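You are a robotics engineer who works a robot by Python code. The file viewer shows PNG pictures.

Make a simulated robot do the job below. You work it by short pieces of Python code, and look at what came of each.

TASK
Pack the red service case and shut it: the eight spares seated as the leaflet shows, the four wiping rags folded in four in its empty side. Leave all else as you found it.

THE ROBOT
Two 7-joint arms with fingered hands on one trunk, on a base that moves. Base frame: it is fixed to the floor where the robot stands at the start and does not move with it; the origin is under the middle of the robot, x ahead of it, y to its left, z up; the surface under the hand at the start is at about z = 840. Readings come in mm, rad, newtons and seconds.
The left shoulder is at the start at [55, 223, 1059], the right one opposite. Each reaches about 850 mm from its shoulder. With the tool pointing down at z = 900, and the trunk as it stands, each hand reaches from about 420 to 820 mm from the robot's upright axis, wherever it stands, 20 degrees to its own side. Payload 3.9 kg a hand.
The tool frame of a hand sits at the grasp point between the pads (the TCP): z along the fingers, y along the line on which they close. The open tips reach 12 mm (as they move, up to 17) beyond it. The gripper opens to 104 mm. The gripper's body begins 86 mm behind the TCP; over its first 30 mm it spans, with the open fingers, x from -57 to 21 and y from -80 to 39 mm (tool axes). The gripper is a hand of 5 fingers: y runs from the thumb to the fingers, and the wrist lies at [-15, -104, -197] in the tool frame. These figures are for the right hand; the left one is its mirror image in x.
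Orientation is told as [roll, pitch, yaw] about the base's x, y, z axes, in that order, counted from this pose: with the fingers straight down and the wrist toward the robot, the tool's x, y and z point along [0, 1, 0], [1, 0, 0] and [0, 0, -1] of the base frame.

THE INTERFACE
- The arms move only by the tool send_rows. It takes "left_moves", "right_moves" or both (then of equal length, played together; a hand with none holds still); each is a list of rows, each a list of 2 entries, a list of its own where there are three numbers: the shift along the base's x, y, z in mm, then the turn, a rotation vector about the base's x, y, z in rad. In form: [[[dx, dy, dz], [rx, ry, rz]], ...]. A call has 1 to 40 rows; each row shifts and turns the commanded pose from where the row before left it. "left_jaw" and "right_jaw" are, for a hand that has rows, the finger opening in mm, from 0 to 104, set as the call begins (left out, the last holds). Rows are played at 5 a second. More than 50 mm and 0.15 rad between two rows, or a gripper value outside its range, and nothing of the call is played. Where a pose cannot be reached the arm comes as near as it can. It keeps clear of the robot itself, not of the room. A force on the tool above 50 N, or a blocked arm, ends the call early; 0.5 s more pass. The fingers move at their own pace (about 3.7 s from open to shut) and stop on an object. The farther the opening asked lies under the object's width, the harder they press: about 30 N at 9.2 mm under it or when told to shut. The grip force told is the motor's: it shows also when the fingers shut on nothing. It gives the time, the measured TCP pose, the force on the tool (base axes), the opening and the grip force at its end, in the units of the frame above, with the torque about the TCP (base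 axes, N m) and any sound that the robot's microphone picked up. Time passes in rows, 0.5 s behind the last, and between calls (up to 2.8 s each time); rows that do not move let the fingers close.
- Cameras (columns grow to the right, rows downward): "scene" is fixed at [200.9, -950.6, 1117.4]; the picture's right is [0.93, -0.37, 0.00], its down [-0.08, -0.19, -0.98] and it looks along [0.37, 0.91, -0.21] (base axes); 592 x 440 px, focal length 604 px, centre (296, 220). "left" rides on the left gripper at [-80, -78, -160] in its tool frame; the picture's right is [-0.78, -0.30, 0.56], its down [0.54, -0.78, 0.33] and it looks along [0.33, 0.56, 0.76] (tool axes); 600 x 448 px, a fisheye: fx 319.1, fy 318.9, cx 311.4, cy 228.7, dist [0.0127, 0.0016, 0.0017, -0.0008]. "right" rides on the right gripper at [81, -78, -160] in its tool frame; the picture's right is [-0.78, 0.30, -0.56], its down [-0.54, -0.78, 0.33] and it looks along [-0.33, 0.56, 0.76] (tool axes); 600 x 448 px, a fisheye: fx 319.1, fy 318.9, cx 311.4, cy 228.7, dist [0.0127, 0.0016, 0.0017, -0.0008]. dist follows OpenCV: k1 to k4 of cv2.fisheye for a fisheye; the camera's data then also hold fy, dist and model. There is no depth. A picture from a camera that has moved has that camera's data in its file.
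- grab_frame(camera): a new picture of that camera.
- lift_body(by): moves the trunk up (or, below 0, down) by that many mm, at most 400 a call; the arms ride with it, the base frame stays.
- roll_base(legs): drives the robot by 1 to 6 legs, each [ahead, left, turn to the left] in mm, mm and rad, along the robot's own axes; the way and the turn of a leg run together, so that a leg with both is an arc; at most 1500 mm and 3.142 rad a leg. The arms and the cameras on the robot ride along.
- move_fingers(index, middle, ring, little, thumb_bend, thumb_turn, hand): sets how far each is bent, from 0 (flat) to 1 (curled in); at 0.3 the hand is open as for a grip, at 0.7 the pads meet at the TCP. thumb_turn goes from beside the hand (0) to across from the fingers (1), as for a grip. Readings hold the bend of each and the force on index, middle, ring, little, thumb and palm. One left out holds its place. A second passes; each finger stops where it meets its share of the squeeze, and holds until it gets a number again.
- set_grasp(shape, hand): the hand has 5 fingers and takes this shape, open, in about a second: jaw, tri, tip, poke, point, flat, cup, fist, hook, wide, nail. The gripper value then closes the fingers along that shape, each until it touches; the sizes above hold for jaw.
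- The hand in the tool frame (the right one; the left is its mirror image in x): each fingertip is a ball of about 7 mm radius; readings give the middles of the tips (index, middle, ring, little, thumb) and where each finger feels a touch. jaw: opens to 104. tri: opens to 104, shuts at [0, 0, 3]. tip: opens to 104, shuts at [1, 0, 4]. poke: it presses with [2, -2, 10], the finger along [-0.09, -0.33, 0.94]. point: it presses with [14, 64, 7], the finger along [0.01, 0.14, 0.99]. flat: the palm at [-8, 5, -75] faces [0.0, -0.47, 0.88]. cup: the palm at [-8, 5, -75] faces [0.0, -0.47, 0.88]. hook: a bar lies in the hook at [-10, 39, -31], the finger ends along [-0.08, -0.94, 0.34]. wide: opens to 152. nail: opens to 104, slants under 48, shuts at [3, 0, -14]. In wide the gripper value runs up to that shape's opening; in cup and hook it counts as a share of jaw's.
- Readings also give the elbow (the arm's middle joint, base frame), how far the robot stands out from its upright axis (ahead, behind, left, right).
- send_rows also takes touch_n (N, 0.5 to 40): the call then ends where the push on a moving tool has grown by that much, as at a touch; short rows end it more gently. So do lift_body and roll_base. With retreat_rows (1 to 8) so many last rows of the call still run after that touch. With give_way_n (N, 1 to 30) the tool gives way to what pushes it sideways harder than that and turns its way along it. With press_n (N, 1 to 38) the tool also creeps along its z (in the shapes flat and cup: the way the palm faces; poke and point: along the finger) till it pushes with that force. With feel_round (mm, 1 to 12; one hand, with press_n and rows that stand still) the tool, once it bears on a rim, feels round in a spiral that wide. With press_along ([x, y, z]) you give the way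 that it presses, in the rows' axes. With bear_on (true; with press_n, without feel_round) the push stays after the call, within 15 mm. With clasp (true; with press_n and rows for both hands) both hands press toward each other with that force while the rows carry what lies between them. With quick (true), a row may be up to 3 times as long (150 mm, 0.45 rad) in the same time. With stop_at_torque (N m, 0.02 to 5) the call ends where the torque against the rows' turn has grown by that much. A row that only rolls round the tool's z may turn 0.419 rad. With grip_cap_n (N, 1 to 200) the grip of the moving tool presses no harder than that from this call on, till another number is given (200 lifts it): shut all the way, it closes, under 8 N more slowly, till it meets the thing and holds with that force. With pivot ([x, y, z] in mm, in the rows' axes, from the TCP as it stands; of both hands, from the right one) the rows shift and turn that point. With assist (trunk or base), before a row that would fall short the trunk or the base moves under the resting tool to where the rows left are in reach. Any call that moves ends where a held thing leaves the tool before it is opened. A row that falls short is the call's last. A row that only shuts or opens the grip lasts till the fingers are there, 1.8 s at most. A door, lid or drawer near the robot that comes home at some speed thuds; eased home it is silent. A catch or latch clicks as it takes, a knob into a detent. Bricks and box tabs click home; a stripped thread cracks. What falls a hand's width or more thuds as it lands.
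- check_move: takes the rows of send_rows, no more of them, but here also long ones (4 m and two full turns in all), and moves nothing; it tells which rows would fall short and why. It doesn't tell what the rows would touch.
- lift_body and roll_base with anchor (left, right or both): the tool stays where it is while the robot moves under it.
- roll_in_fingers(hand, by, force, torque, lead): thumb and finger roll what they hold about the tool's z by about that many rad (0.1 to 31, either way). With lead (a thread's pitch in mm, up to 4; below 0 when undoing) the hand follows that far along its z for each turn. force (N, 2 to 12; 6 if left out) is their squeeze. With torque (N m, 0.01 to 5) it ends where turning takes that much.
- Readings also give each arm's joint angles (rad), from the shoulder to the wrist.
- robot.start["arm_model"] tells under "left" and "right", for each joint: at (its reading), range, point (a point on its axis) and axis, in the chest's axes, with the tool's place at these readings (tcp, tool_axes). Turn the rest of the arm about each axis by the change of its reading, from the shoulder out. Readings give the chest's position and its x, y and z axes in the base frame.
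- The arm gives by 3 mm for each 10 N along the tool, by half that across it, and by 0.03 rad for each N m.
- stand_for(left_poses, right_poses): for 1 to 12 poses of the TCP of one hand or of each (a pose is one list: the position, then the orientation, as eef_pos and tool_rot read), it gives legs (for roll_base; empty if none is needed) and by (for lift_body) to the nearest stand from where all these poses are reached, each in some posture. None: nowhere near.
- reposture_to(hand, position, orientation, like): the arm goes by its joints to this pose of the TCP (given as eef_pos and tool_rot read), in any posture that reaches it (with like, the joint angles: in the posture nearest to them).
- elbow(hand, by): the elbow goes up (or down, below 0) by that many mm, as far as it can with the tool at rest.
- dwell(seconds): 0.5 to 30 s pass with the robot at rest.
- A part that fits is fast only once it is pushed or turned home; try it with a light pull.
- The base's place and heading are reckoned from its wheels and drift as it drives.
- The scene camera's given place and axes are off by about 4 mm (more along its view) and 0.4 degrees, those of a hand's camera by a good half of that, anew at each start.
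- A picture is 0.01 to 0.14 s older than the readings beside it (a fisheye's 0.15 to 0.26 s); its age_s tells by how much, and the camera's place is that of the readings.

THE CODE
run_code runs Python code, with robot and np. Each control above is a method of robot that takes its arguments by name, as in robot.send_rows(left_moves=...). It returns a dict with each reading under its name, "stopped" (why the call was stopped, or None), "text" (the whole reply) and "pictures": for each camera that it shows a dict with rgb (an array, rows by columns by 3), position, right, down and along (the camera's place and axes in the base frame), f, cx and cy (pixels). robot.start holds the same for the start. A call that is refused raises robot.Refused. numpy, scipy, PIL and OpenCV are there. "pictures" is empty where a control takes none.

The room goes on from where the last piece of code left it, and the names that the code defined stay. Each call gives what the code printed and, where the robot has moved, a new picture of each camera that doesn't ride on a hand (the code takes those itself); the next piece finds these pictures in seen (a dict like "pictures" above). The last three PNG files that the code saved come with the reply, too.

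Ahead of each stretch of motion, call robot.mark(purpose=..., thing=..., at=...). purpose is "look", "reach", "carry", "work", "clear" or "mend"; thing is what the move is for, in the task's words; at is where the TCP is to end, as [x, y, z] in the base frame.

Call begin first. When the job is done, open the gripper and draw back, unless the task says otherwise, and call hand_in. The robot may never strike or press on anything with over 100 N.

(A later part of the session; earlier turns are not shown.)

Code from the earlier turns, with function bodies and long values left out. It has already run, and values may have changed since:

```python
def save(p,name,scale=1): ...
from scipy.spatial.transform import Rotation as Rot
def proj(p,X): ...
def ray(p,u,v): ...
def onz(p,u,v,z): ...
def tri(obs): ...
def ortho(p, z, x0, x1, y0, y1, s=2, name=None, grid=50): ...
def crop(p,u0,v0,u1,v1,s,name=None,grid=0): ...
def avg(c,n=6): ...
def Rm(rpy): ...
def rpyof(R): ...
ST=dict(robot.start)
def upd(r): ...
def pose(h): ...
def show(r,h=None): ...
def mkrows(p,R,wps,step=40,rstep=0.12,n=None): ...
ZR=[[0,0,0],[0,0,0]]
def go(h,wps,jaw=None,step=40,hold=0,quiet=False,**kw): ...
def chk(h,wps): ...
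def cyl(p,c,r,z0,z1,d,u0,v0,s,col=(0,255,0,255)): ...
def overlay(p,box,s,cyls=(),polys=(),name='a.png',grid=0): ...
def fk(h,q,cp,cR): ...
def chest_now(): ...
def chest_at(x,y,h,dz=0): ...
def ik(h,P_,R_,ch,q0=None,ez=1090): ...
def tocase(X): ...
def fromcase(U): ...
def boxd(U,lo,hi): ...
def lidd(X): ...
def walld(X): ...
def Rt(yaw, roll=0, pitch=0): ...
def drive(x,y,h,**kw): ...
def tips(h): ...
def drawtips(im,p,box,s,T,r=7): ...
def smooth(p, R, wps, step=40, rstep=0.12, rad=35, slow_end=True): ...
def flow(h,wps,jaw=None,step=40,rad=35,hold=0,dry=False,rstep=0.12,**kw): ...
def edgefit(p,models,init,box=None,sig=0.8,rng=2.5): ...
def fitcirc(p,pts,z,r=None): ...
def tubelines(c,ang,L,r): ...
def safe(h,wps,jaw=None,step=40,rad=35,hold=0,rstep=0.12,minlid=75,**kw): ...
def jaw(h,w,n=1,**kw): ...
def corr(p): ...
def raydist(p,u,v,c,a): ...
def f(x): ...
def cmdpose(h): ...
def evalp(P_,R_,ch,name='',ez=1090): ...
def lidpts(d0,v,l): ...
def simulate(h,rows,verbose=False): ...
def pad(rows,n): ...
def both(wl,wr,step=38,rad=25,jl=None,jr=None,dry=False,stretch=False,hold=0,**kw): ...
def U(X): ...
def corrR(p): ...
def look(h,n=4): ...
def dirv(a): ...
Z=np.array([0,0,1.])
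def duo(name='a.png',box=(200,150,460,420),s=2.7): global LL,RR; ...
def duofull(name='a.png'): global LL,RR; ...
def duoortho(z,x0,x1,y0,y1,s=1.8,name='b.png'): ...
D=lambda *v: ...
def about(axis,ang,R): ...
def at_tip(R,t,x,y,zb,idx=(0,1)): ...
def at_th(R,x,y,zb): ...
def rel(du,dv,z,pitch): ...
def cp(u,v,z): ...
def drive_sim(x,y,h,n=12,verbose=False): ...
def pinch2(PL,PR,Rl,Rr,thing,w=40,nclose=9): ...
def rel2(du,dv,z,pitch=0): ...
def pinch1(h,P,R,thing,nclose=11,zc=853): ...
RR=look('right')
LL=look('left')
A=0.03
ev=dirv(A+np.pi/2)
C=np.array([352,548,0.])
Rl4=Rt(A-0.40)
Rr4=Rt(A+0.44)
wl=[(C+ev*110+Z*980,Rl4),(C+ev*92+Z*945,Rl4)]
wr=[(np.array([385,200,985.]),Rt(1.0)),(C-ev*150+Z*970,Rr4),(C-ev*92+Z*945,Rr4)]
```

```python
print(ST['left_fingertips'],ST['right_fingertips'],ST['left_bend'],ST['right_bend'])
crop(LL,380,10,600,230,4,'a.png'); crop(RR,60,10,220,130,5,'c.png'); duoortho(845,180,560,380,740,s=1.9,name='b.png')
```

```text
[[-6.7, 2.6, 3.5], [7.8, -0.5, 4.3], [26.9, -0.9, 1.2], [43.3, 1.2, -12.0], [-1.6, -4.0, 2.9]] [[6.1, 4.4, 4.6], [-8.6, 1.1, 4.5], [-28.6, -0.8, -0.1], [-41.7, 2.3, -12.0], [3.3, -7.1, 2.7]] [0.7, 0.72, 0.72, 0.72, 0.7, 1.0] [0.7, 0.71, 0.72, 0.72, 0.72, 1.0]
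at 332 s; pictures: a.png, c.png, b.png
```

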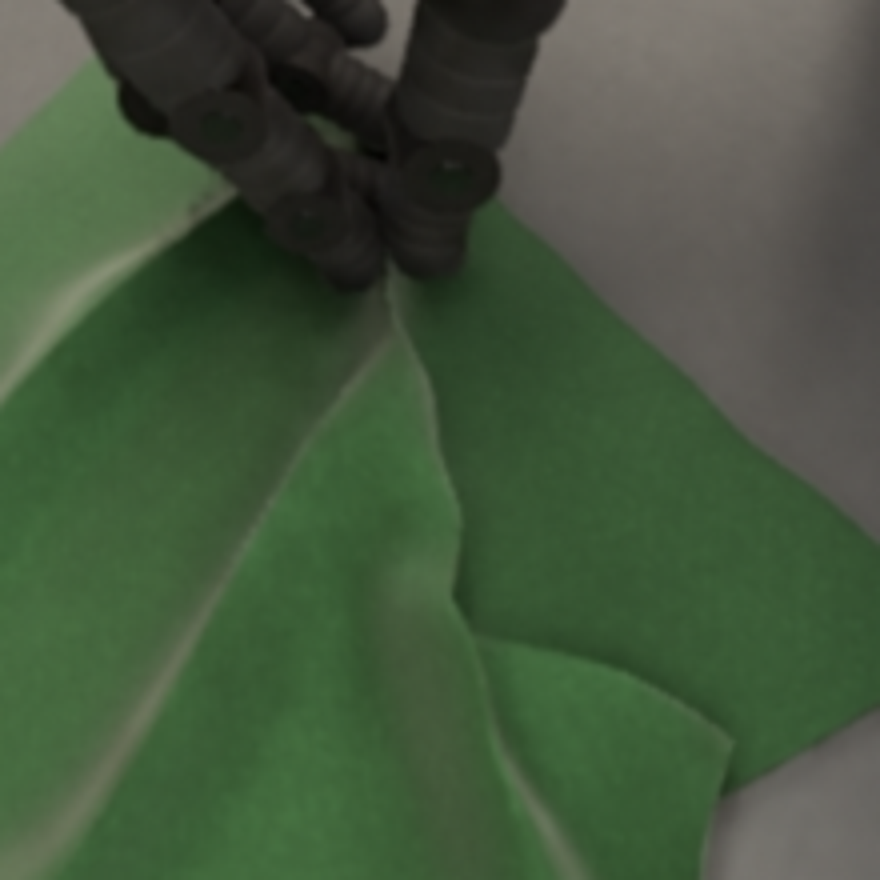

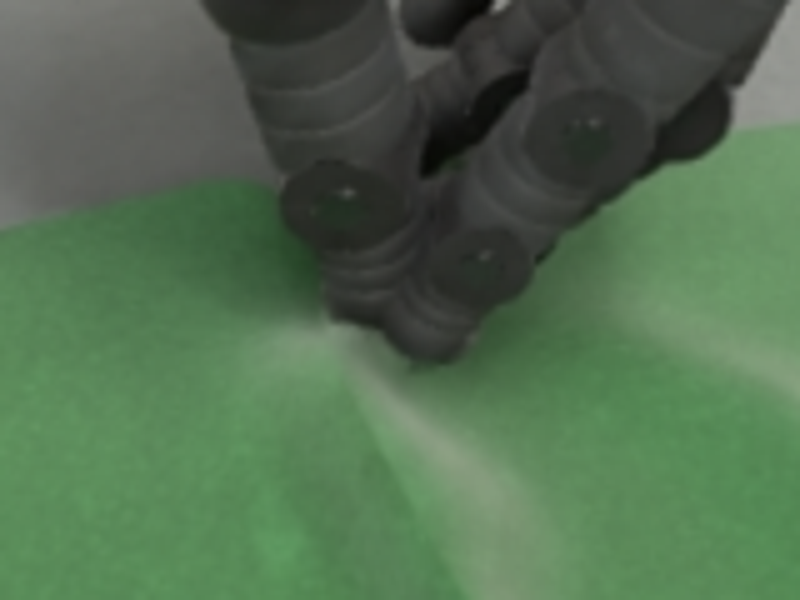

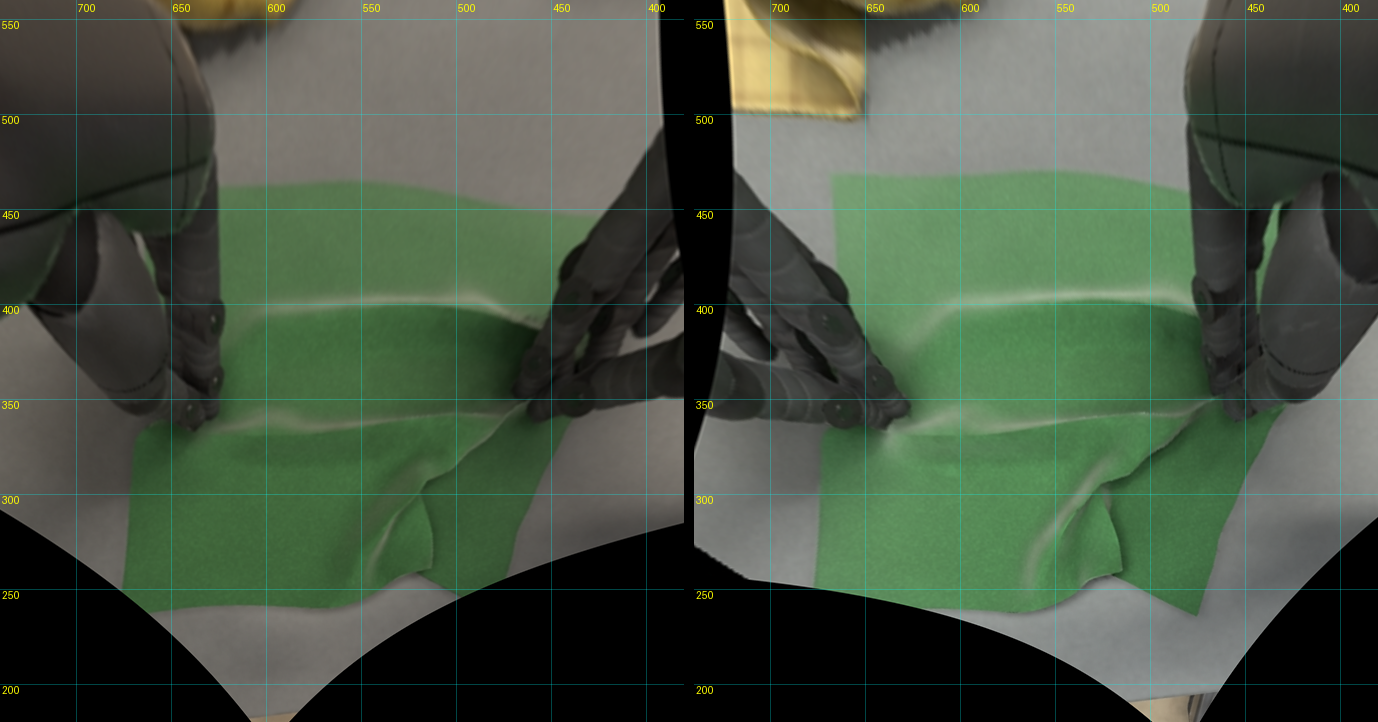

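```python
robot.mark(purpose='work',thing='green rag (first fold: hang it from its middle line)',at=list(map(float,pose('left')[0]+Z*160)))
rows=[D(0,0,8),D(0,0,14),D(0,0,15)]
r=upd(robot.send_rows(left_moves=rows,right_moves=rows)); show(r)
print(ST['left_fingertips'],ST['right_fingertips'])
duofull('a.png')
```

```text
t 332.8 stopped: None
left pos [345.3 639.1 886.9] rot [ 0.002 -0.002 -0.373] F [0.2, -0.3, 0.2] w 0.0 gf 10.1 ff [0.0, 0.0, 0.0, 0.0, 0.0, 0.0]
   q [1.056, 1.351, -0.703, 1.759, 1.578, -1.161, -0.176] elb [-41.0, 729.0, 1020.0]
right pos [352.8 454.5 887.8] rot [-0.002 -0.002  0.47 ] F [0.1, -0.2, -0.6] w 0.0 gf 24.9 ff [0.1, 0.0, 0.0, 0.0, 0.0, 0.1]
   q [1.817, -0.204, -1.585, 1.368, 1.04, -1.356, 1.304] elb [284.0, 88.0, 1089.0]
  >> left joints allow a turn about the tool's z of: [2.618, -3.142]
  >> right joints allow a turn about the tool's z of: [0.524, -1.745]
[[-7.1, 5.1, 5.6], [10.7, 0.8, 3.0], [27.4, 2.2, 0.2], [42.3, 4.8, -12.0], [0.3, -3.0, 2.3]] [[6.1, 4.4, 4.6], [-7.6, 0.8, 5.1], [-28.6, -0.8, -0.1], [-41.7, 2.3, -12.0], [3.3, -7.1, 2.7]]
at 333 s; pictures: scene, a.png
```

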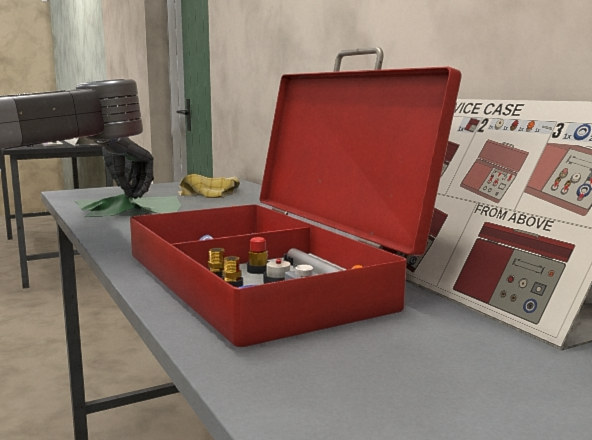

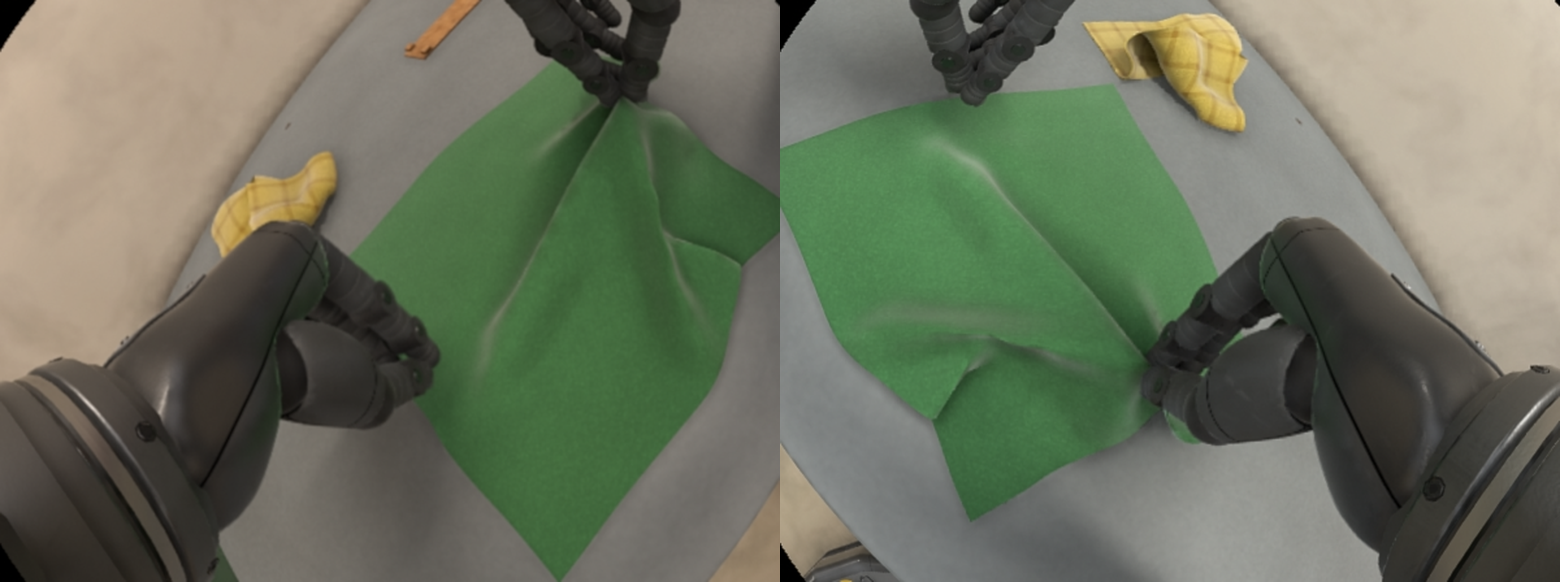

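```python
duoortho(843,180,560,380,740,s=1.9,name='b.png')
crop(LL,380,10,600,260,4,'a.png',grid=20)
sc=avg('scene',6); crop(sc,60,160,200,230,7,'c.png',grid=10)
```

```text
at 333 s; pictures: b.png, a.png, c.png
```

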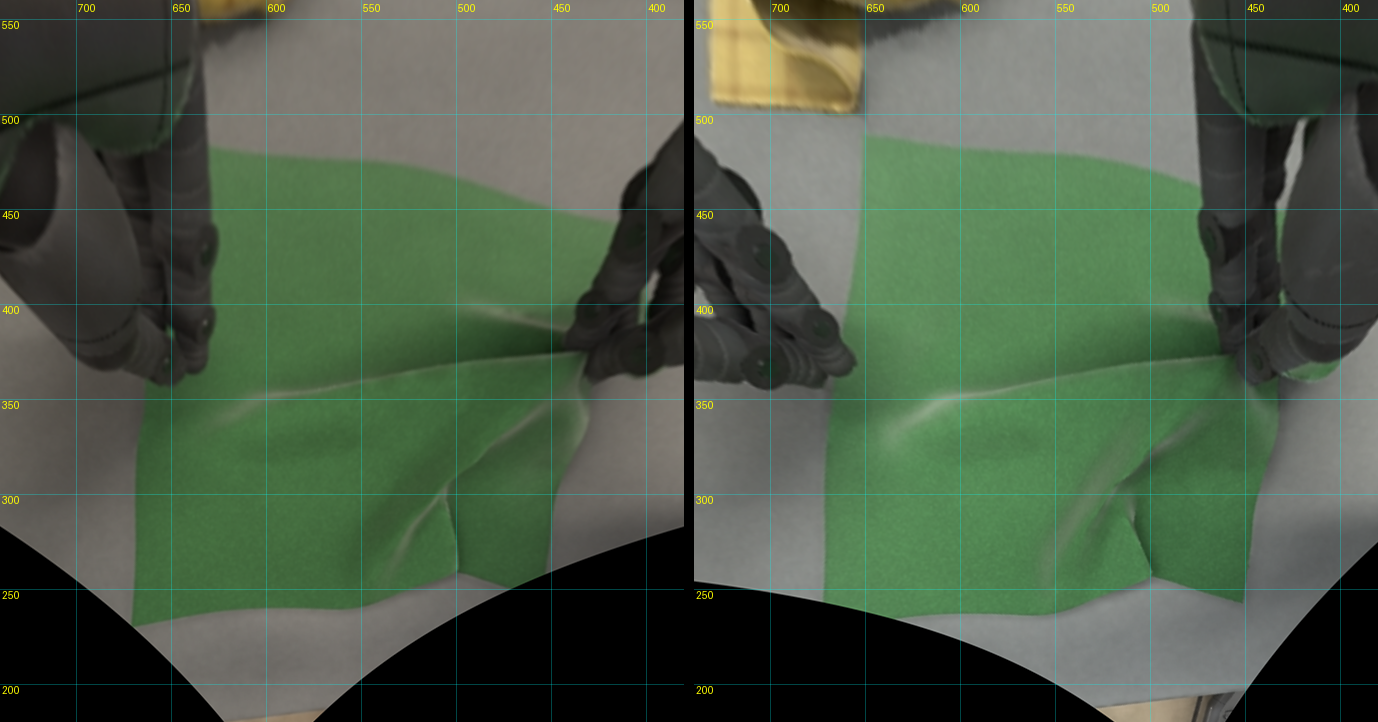

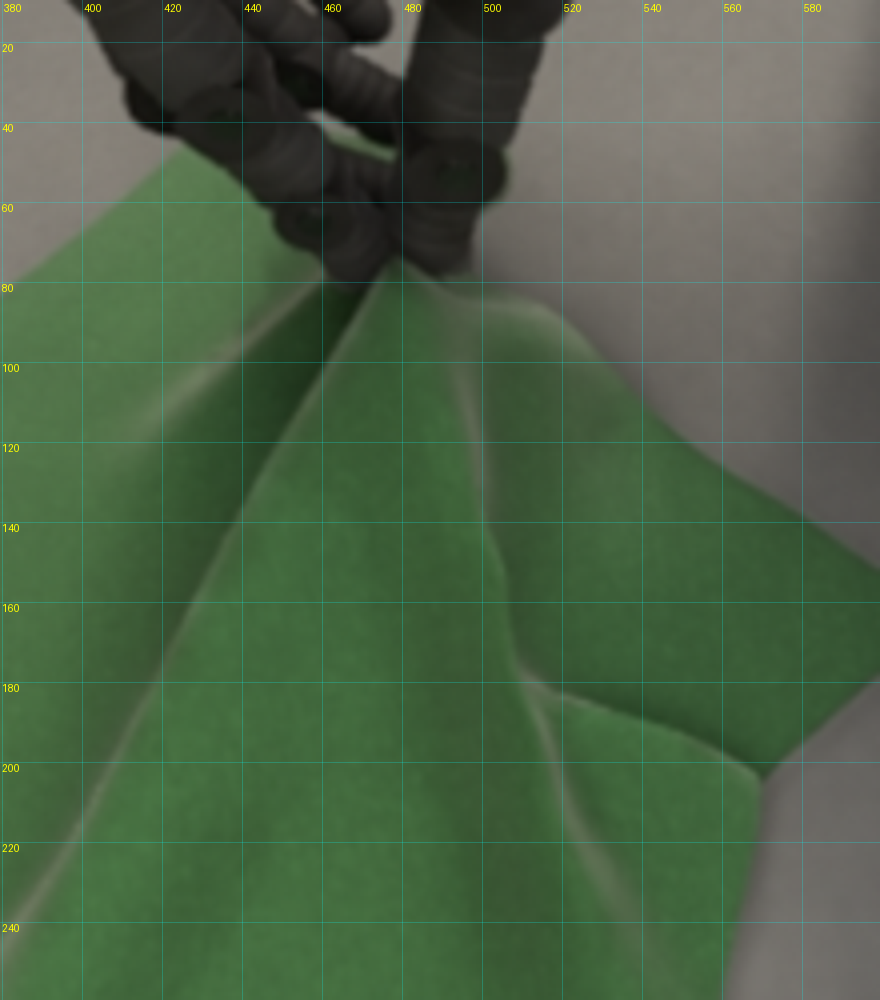

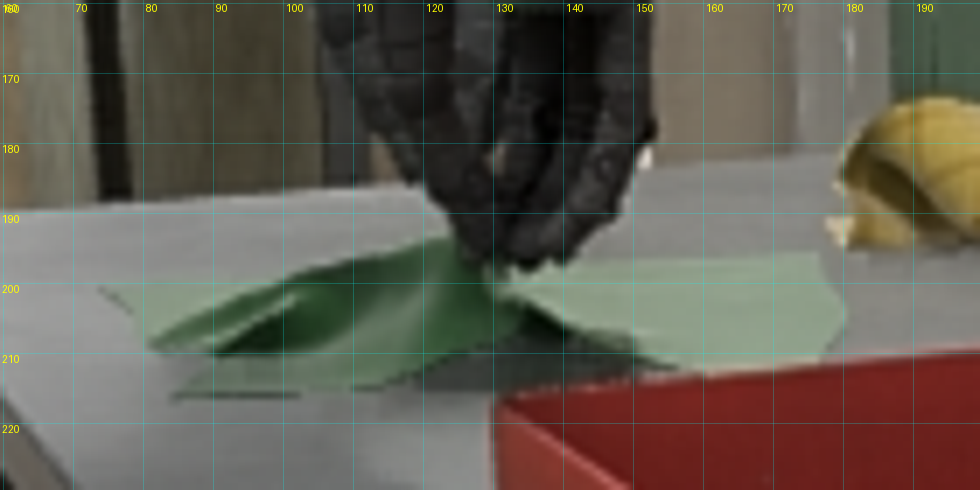

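```python
robot.mark(purpose='mend',thing='green rag (pinch again, wider)',at=list(map(float,pose('right')[0]+[0,-10,25])))
rr=[D(1,-5,-14),D(1,-5,-10),D(0,-2,-2),ZR,ZR,ZR,D(0,0,6),D(0,3,22),D(0,3,24)]
rl=[D(0,-2,3)]*8+[ZR]
r=upd(robot.send_rows(right_moves=rr[:3],left_moves=rl[:3],left_jaw=50))
r=upd(robot.send_rows(right_moves=rr[3:],left_moves=rl[3:],right_jaw=50)); show(r)
duofull('a.png'); duoortho(843,180,560,360,720,s=1.9,name='b.png')
```

```text
t 336.0 stopped: None
left pos [344.5 623.2 910.4] rot [ 0.002 -0.002 -0.373] F [0.2, -0.5, 0.0] w 49.5 gf 0.2 ff [0.0, 0.0, 0.0, 0.0, 0.0, 0.1]
   q [1.112, 1.328, -0.684, 1.796, 1.559, -1.234, -0.11] elb [-33.0, 728.0, 1020.0]
right pos [354.5 448.7 914.5] rot [-0.002 -0.002  0.47 ] F [-0.3, 0.0, -0.4] w 49.8 gf 0.1 ff [0.0, 0.0, 0.0, 0.1, 0.0, 0.1]
   q [1.859, -0.187, -1.545, 1.379, 1.08, -1.386, 1.278] elb [284.0, 83.0, 1103.0]
  >> left joints allow a turn about the tool's z of: [2.618, -3.142]
  >> right joints allow a turn about the tool's z of: [0.524, -1.745]
at 336 s; pictures: scene, a.png, b.png
```

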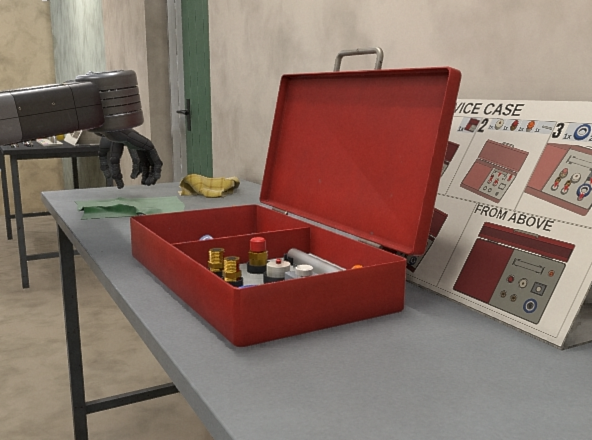

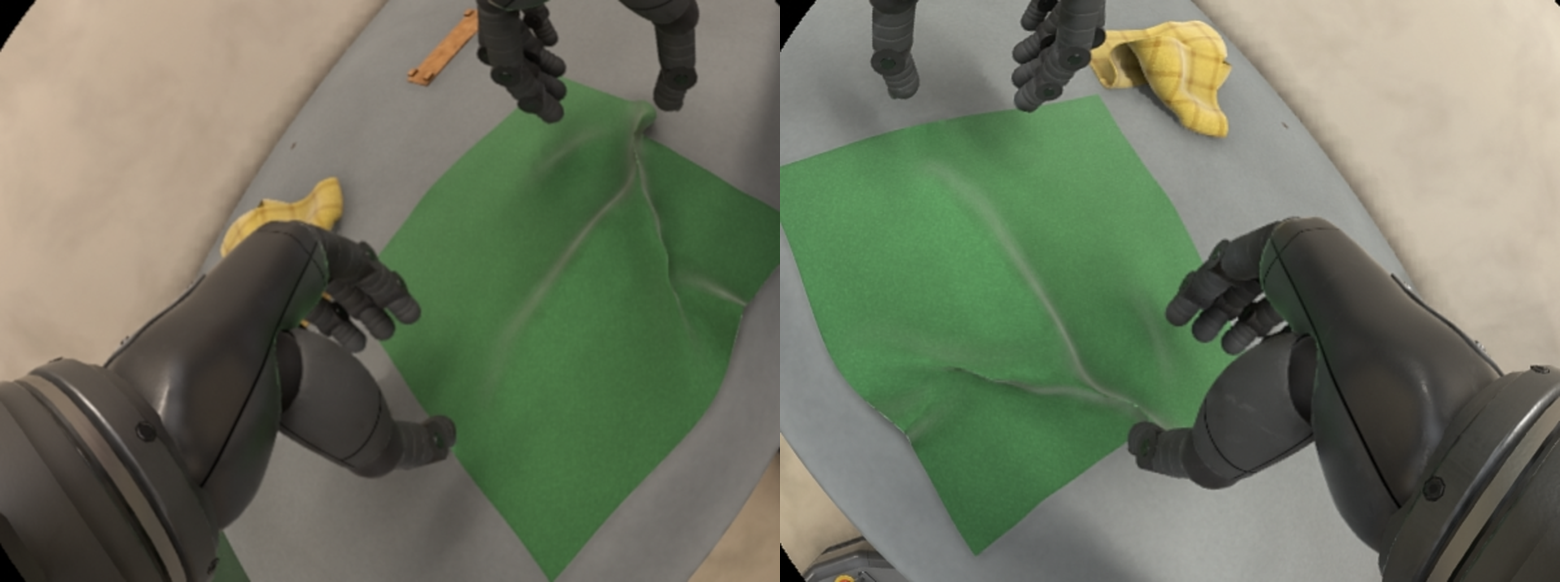

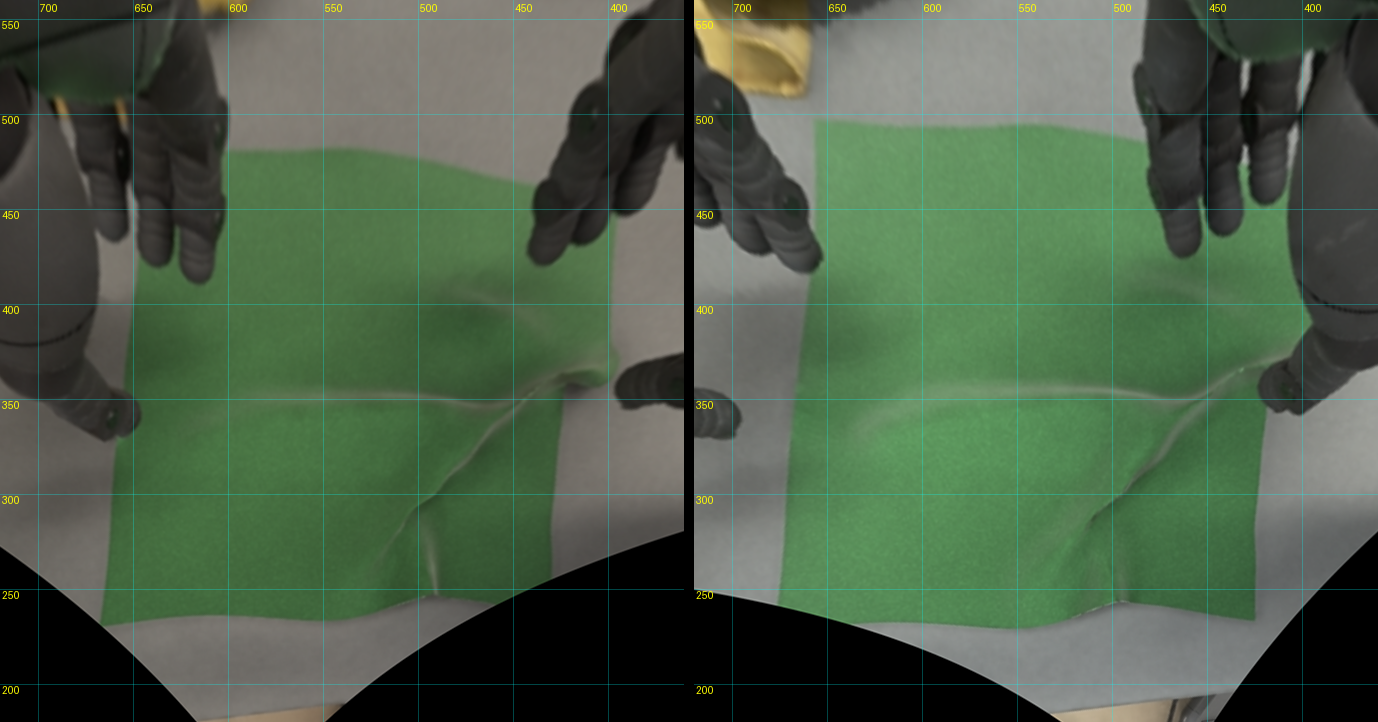

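```python
duofull('a.png'); duoortho(843,180,560,360,720,s=1.9,name='b.png')
```

```text
at 336 s; pictures: a.png, b.png
```

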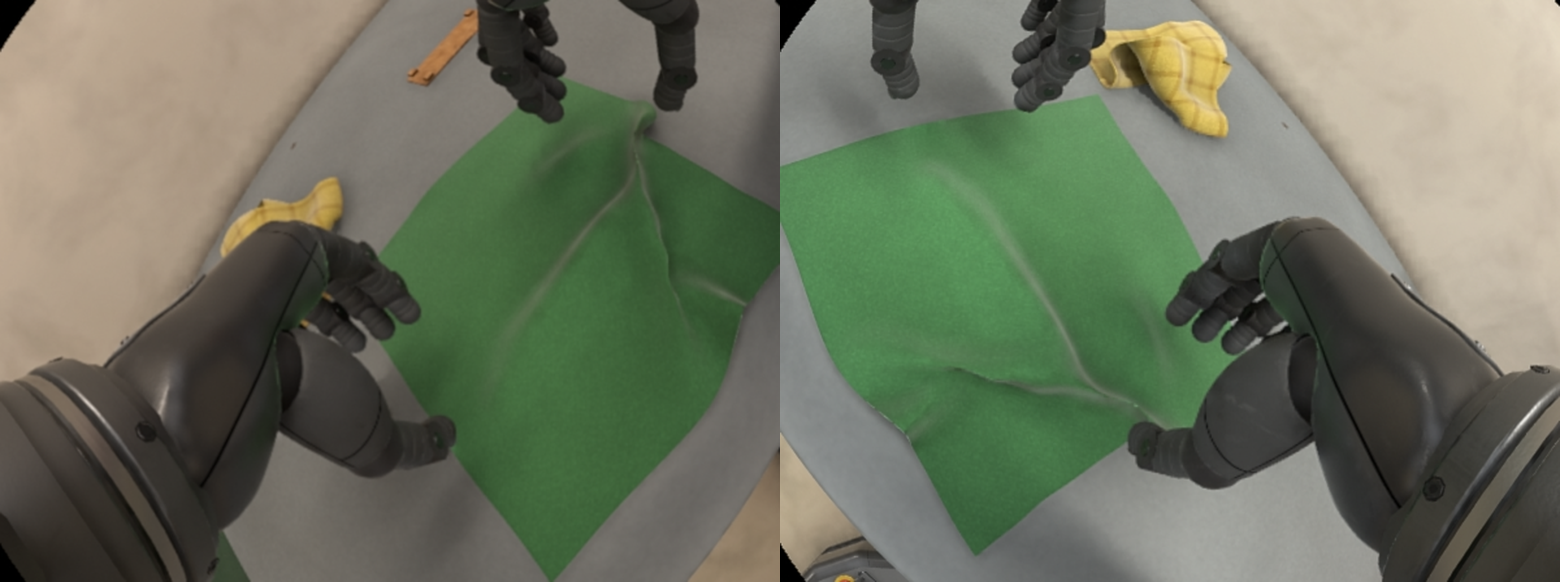

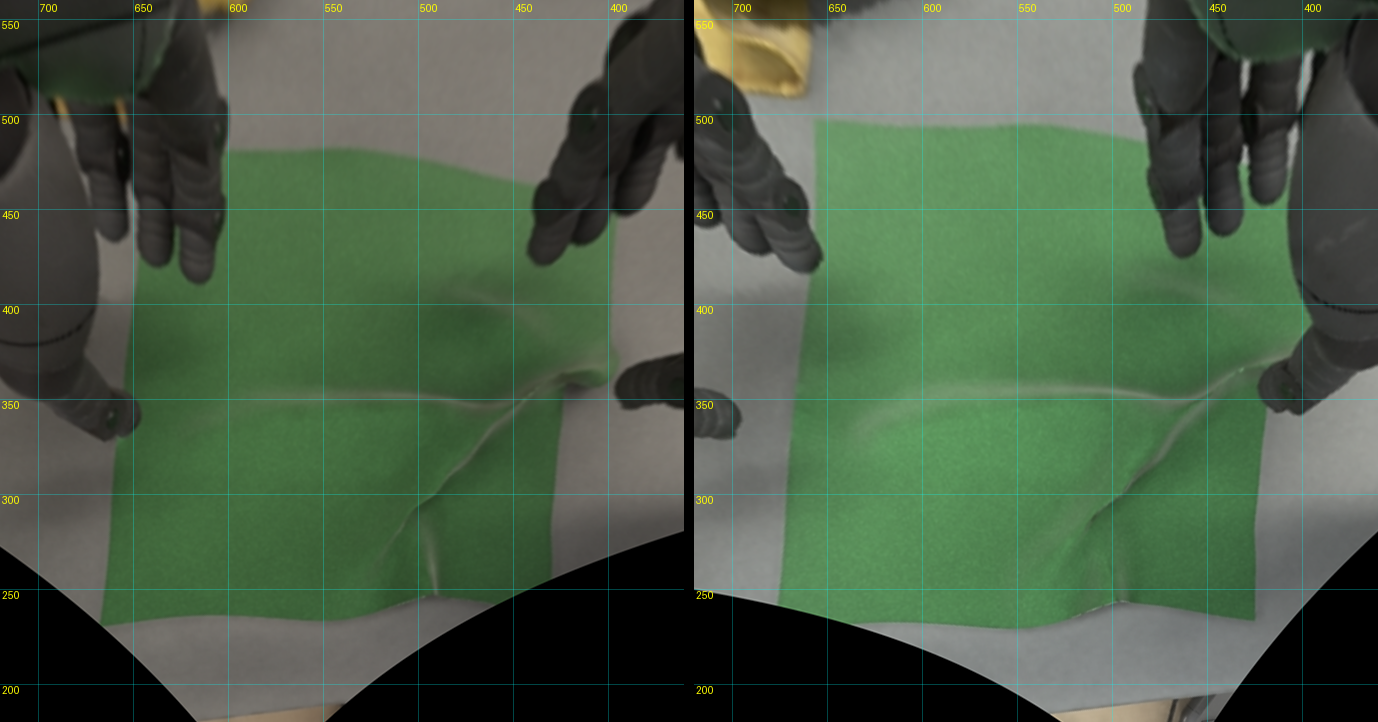

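```python
Rl4=Rt(-0.03-0.42); Rr4=Rt(-0.03+0.45)
PL=np.array([351,621.]); PR=np.array([346,445.])
robot.mark(purpose='reach',thing='green rag (middle line)',at=[351.,621.,853.])
both([(np.r_[PL,895.],Rl4),(np.r_[PL,862.],Rl4)],[(np.r_[PR,895.],Rr4),(np.r_[PR,862.],Rr4)],step=16,rad=8,stretch=True)
rows=[D(0,0,-4),D(0,0,-2)]+[ZR]*3
r=upd(robot.send_rows(left_moves=rows,right_moves=rows,press_n=5)); show(r)
robot.mark(purpose='work',thing='green rag (pinch)',at=list(map(float,pose('left')[0])))
r=upd(robot.send_rows(left_moves=[ZR]*11,right_moves=[ZR]*11,left_jaw=0,right_jaw=0,grip_cap_n=25,press_n=5)); show(r)
print(ST['left_fingertips'],ST['right_fingertips'])
duofull('a.png')
```

```text
t 337.5 stopped: None
left pos [350.8 620.5 862. ] rot [-0.002 -0.002 -0.45 ] F [0.4, -0.5, 0.0] w 49.5 gf 0.0 ff [0.1, 0.0, 0.0, 0.1, 0.0, 0.0]
   q [1.014, 1.307, -0.712, 1.758, 1.574, -1.129, -0.237] elb [-32.0, 726.0, 1007.0]
right pos [345.2 445.2 861.4] rot [-0.003  0.     0.422] F [-0.1, 0.0, -0.5] w 49.8 gf 0.0 ff [0.1, 0.1, 0.1, 0.0, 0.1, 0.1]
   q [1.787, -0.194, -1.632, 1.422, 1.0, -1.368, 1.405] elb [286.0, 85.0, 1078.0]
  >> left joints allow a turn about the tool's z of: [2.618, -3.142]
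  >> right joints allow a turn about the tool's z of: [0.524, -1.92]
t 338.6 stopped: None
left pos [351.4 620.2 852.4] rot [ 0.    -0.007 -0.452] F [-0.2, -0.5, 6.4] w 49.5 gf 0.0 ff [0.1, 0.1, 0.0, 0.0, 0.0, 0.1]
   q [0.988, 1.306, -0.717, 1.752, 1.569, -1.096, -0.25] elb [-33.0, 726.0, 1005.0]
right pos [345.8 445.1 852.5] rot [-0.002  0.     0.422] F [-0.1, 0.5, 6.2] w 50.0 gf 0.0 ff [0.0, 0.0, 0.0, 0.0, 0.1, 0.0]
   q [1.766, -0.195, -1.644, 1.414, 0.984, -1.358, 1.407] elb [286.0, 86.0, 1072.0]
  >> left joints allow a turn about the tool's z of: [2.618, -3.142]
  >> right joints allow a turn about the tool's z of: [0.524, -1.92]
t 343.4 stopped: None
left pos [351.4 620.4 853.9] rot [-0.002 -0.003 -0.45 ] F [-0.9, -0.5, 5.0] w 0.0 gf 25.0 ff [0.0, 0.0, 0.0, 0.0, 0.0, 0.0]
   q [0.995, 1.304, -0.717, 1.751, 1.567, -1.108, -0.246] elb [-32.0, 726.0, 1005.0]
right pos [345.2 445.5 854.8] rot [-0.002 -0.003  0.422] F [-0.1, 0.8, 5.2] w 0.0 gf 24.9 ff [0.0, 0.0, 0.0, 0.0, 0.0, 0.1]
   q [1.77, -0.195, -1.639, 1.419, 0.984, -1.361, 1.408] elb [286.0, 86.0, 1073.0]
  >> left joints allow a turn about the tool's z of: [2.618, -3.142]
  >> right joints allow a turn about the tool's z of: [0.524, -1.92]
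[[-5.7, 1.8, 4.0], [6.5, 0.9, 4.1], [28.3, 0.2, 1.1], [43.5, 1.4, -12.0], [-0.8, -9.7, 3.9]] [[4.4, 6.2, 4.9], [-11.1, 4.1, 3.5], [-28.4, 0.0, 0.3], [-42.2, 0.2, -12.1], [0.2, -10.3, 2.8]]
at 343 s; pictures: scene, a.png
```

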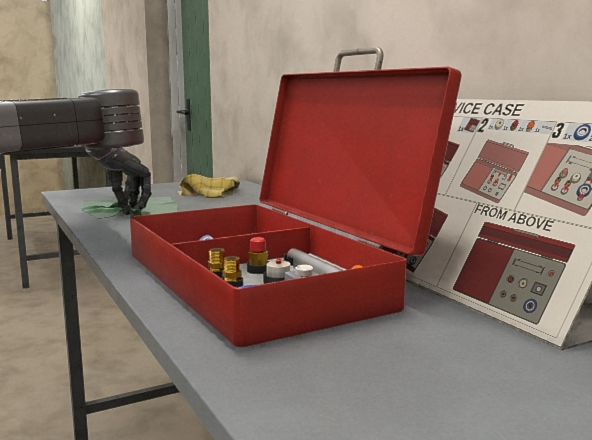

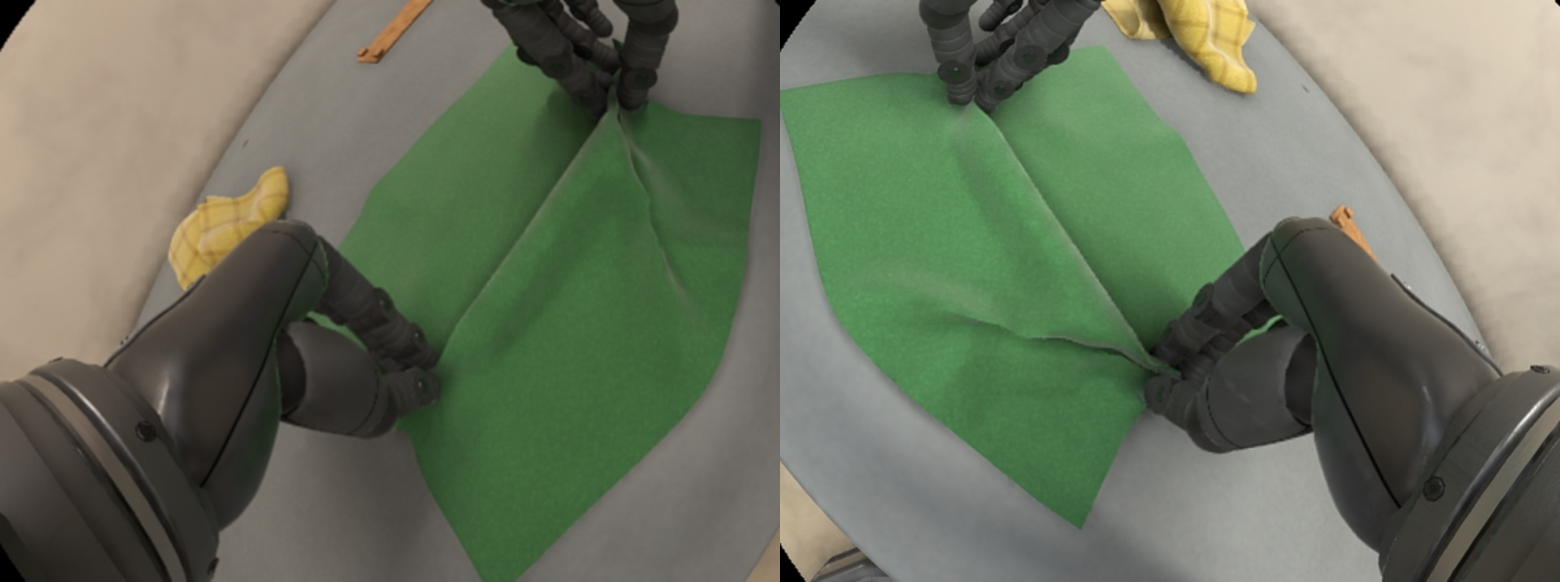

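```python
robot.mark(purpose='work',thing='green rag (first fold: hang it from its middle line)',at=list(map(float,pose('left')[0]+Z*160)))
rows=[D(0,0,8),D(0,0,14),D(0,0,18)]
r=upd(robot.send_rows(left_moves=rows,right_moves=rows)); show(r)
print(ST['left_fingertips'],ST['right_fingertips'])
duofull('a.png')
```

```text
t 344.5 stopped: None
left pos [351.6 620.9 890.8] rot [-0.002 -0.002 -0.45 ] F [0.3, -0.6, -0.3] w 0.0 gf 25.1 ff [0.1, 0.0, 0.0, 0.0, 0.0, 0.0]
   q [1.072, 1.293, -0.682, 1.751, 1.583, -1.215, -0.222] elb [-26.0, 726.0, 1010.0]
right pos [345.8 444.9 892.7] rot [-0.003 -0.002  0.422] F [0.2, 0.2, -0.5] w 0.0 gf 24.8 ff [0.1, 0.0, 0.0, 0.0, 0.1, 0.0]
   q [1.824, -0.19, -1.571, 1.417, 1.035, -1.415, 1.367] elb [285.0, 84.0, 1091.0]
  >> left joints allow a turn about the tool's z of: [2.618, -3.142]
  >> right joints allow a turn about the tool's z of: [0.524, -1.92]
[[-5.7, 1.8, 4.0], [6.5, 0.9, 4.1], [28.3, 0.2, 1.1], [43.5, 1.4, -12.0], [-0.8, -9.7, 3.9]] [[4.4, 6.2, 4.9], [-11.2, 4.6, 4.5], [-28.4, 0.0, 0.3], [-42.2, 0.2, -12.1], [0.2, -10.3, 2.8]]
at 345 s; pictures: scene, a.png
```

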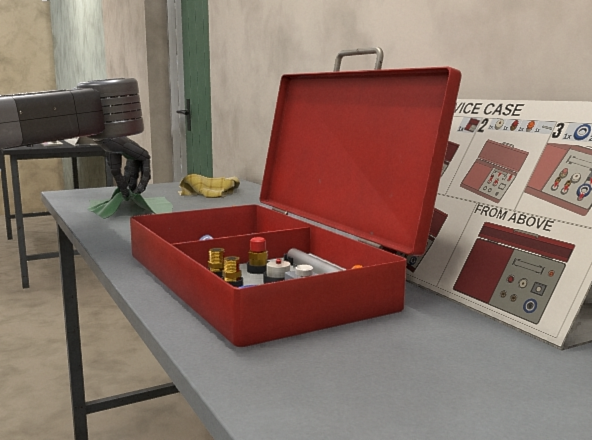

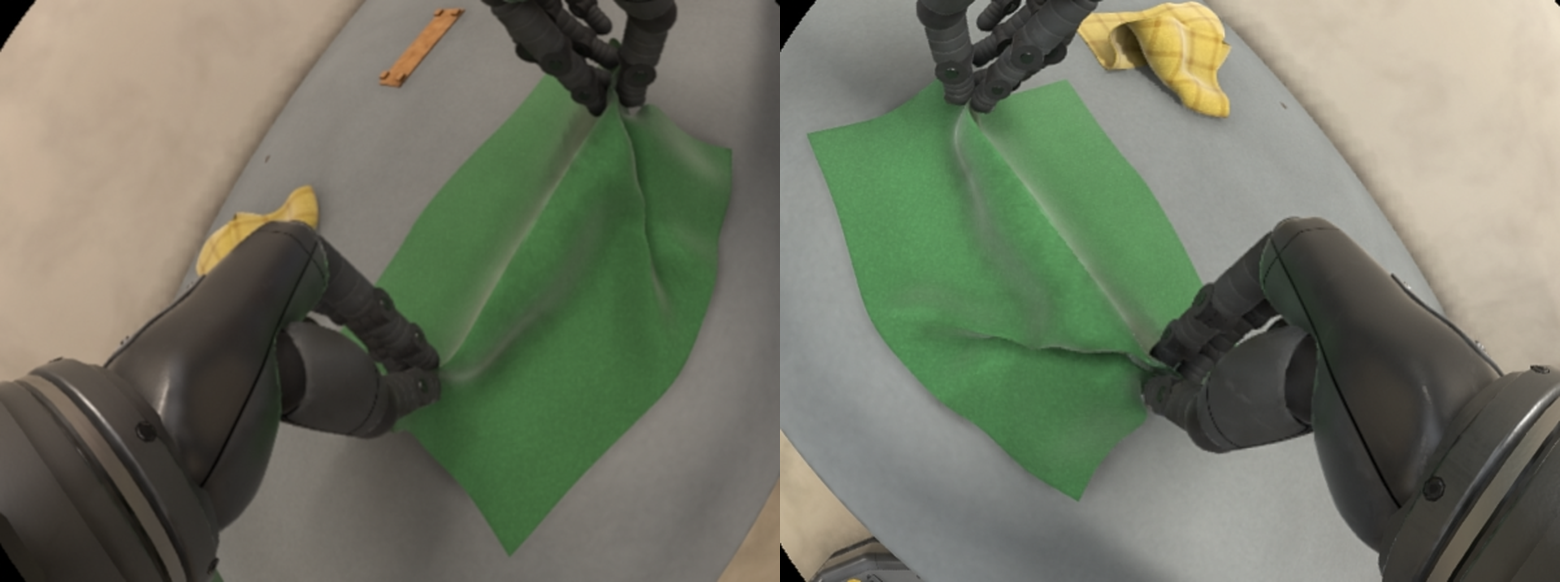

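```python
pl,Rl=pose('left'); pr,Rr=pose('right')
c0=(pl+pr)/2; hs=(pl-pr)/2; hs[2]=0; A0=np.arctan2(hs[1],hs[0])-np.pi/2; print(c0,A0,np.linalg.norm(hs)*2)
def pair(c,A,pitch=0,grow=0):
    Q=Rot.from_rotvec([0,0,A-A0]).as_matrix(); h=Q@hs; h=h*(1+grow/2/np.linalg.norm(h)); e=dirv(A+np.pi/2)
    return ((np.array(c,float)+h,about(e,pitch,Q@Rl)),(np.array(c,float)-h,about(e,pitch,Q@Rr)))
W=[pair([349,530,985],A0),pair([345,480,1015],A0+0.03,0,2),pair([332,272,1015],0.11,0,2)]
wl=[w[0] for w in W]; wr=[w[1] for w in W]
both(wl,wr,step=26,rad=30,dry=True,stretch=True)
both(wl,wr,step=26,rad=30,stretch=True)
duofull('a.png'); sc=avg('scene',4); crop(sc,60,100,280,280,4,'c.png')
```

```text
[348.69 532.72 891.71] -0.031693928950693895 176.0884334645521
14 rows ok
sim gaps: arm-lid 444 cam-lid 415 hand-lid 304 wall 376; end elbow [ 153.  644. 1040.] [ 1.6   0.72 -0.85  2.14  1.31 -1.76  0.82]
sim gaps: arm-lid 252 cam-lid 374 hand-lid 209 wall 400; end elbow [ 272. -173. 1121.] [ 1.92  0.63 -1.25  2.09  1.37 -1.54  1.04]
t 348.3 stopped: None
left pos [ 322.7  360.2 1014.9] rot [-0.002  0.    -0.311] F [0.5, -0.7, -0.2] w 0.0 gf 24.9 ff [0.0, 0.0, 0.0, 0.0, 0.0, 0.1]
   q [1.599, 0.728, -0.841, 2.14, 1.314, -1.754, 0.81] elb [150.0, 643.0, 1041.0]
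right pos [ 341.8  183.7 1014.4] rot [-0.002  0.     0.562] F [0.1, 0.4, -0.4] w 0.0 gf 25.1 ff [0.0, 0.0, 0.0, 0.0, 0.0, 0.0]
   q [2.025, 0.635, -1.367, 2.093, 1.407, -1.456, 1.065] elb [264.0, -181.0, 1145.0]
  >> left joints allow a turn about the tool's z of: [3.491, -2.793]
  >> right joints allow a turn about the tool's z of: [2.793, -3.491]
at 350 s; pictures: scene, a.png, c.png
```

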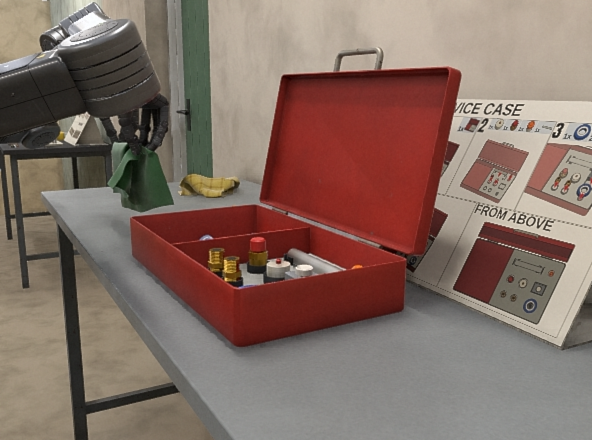

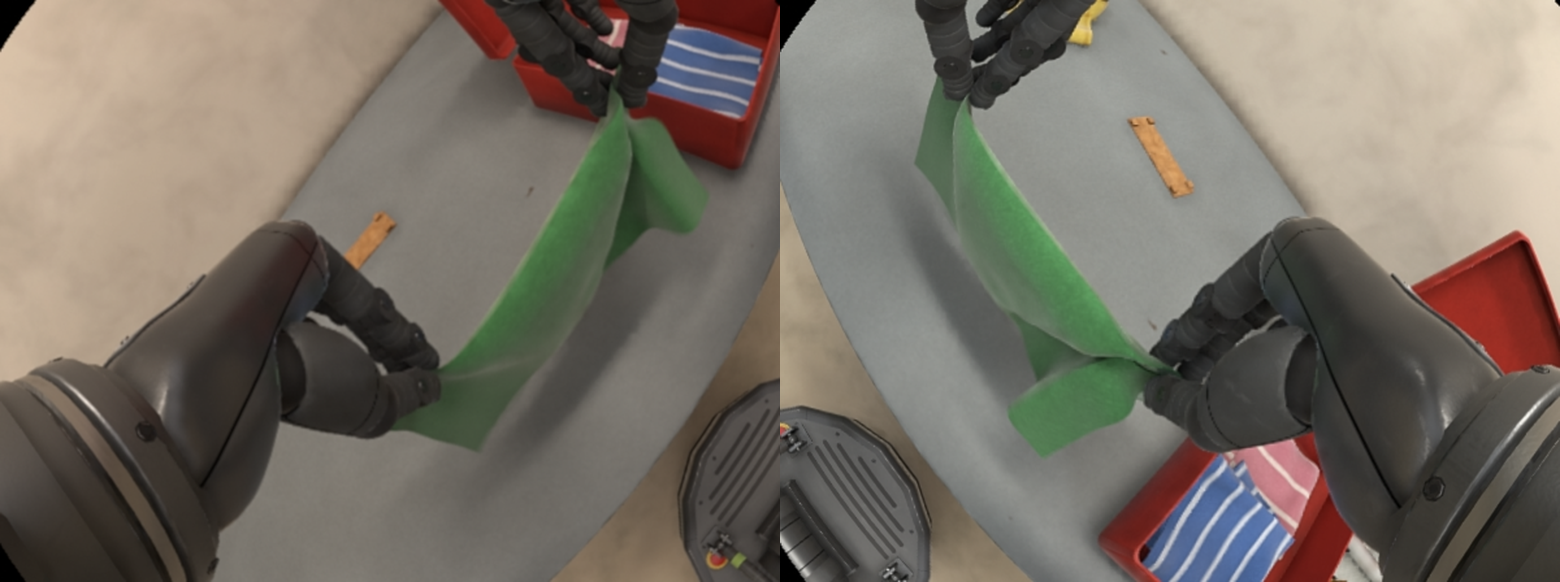

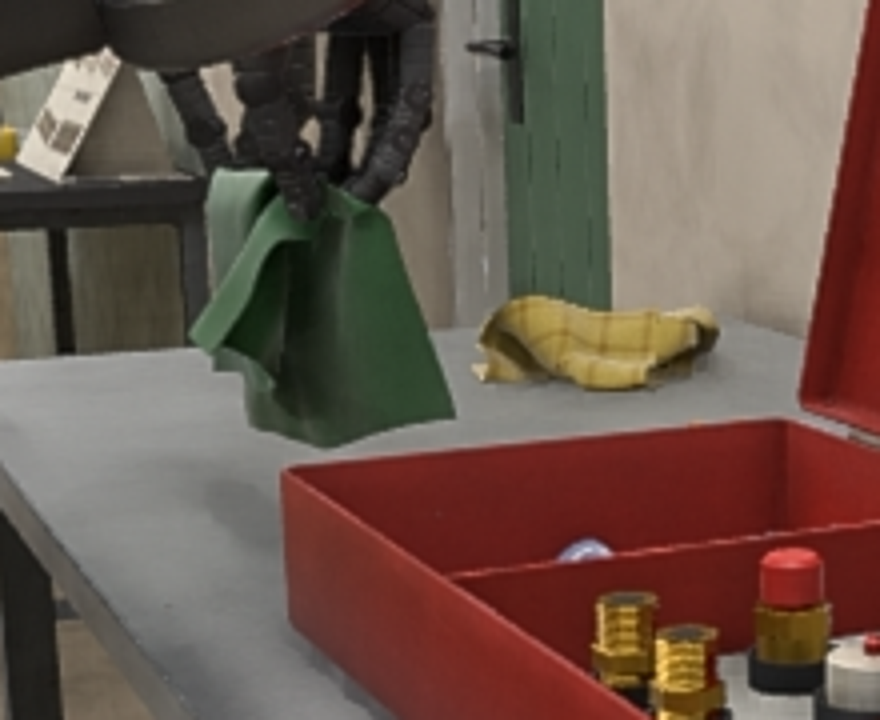

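```python
def cen(du,z): return np.r_[(np.array([332,272,0])+dirv(0.11)*du+dirv(0.11+np.pi/2)*du*0.03)[:2],z]
W=[pair(cen(8,985),0.11,0,2),pair(cen(42,960),0.11,0,2),pair(cen(100,938),0.11,0.03,2),pair(cen(142,902),0.11,0.08,2),pair(cen(175,868),0.11,0.12,2)]
wl=[w[0] for w in W]; wr=[w[1] for w in W]
both(wl,wr,step=15,rad=10,dry=True); print(wl[-1][0],wr[-1][0])
```

```text
16 rows ok
sim gaps: arm-lid 319 cam-lid 256 hand-lid 239 wall 255; end elbow [184. 593. 981.] [ 1.42  0.53 -1.02  1.44  1.1  -1.38  0.35]
sim gaps: arm-lid 94 cam-lid 183 hand-lid 52 wall 257; end elbow [ 300. -115. 1060.] [ 1.72  0.44 -1.52  1.4   1.31 -1.13  0.59]
[495.59085825 384.93551437 868.        ] [515.14110388 207.92342995 868.        ]
at 350 s; pictures: scene
```

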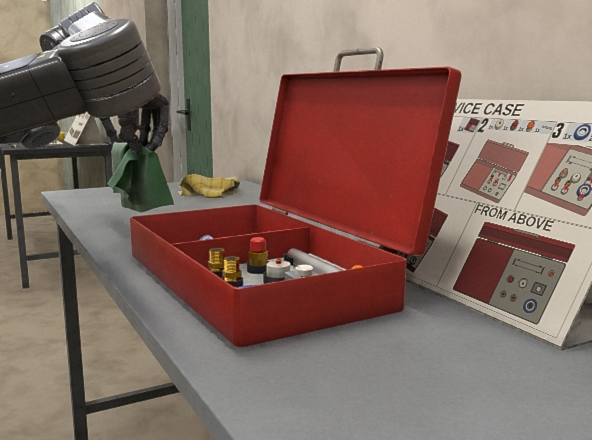

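```python
robot.mark(purpose='work',thing='green rag (lay it down folded in two)',at=list(map(float,wl[-1][0])))
both(wl[:3],wr[:3],step=15,rad=10)
duofull('a.png'); sc=avg('scene',4); crop(sc,90,120,290,250,5,'c.png')
```

```text
t 352.9 stopped: None
left pos [421.  374.5 938.5] rot [-0.014  0.017 -0.311] F [0.2, -0.5, -0.1] w 0.0 gf 25.2 ff [0.0, 0.0, 0.0, 0.0, 0.1, 0.0]
   q [1.447, 0.675, -0.942, 1.852, 1.117, -1.529, 0.567] elb [157.0, 629.0, 999.0]
right pos [440.5 197.9 937.8] rot [0.012 0.021 0.562] F [-0.1, 0.0, -0.6] w 0.0 gf 25.1 ff [0.0, 0.0, 0.1, 0.0, 0.0, 0.0]
   q [1.861, 0.574, -1.497, 1.803, 1.26, -1.251, 0.86] elb [283.0, -161.0, 1101.0]
  >> left joints allow a turn about the tool's z of: [2.269, -2.967]
  >> right joints allow a turn about the tool's z of: [2.618, -2.269]
at 353 s; pictures: scene, a.png, c.png
```

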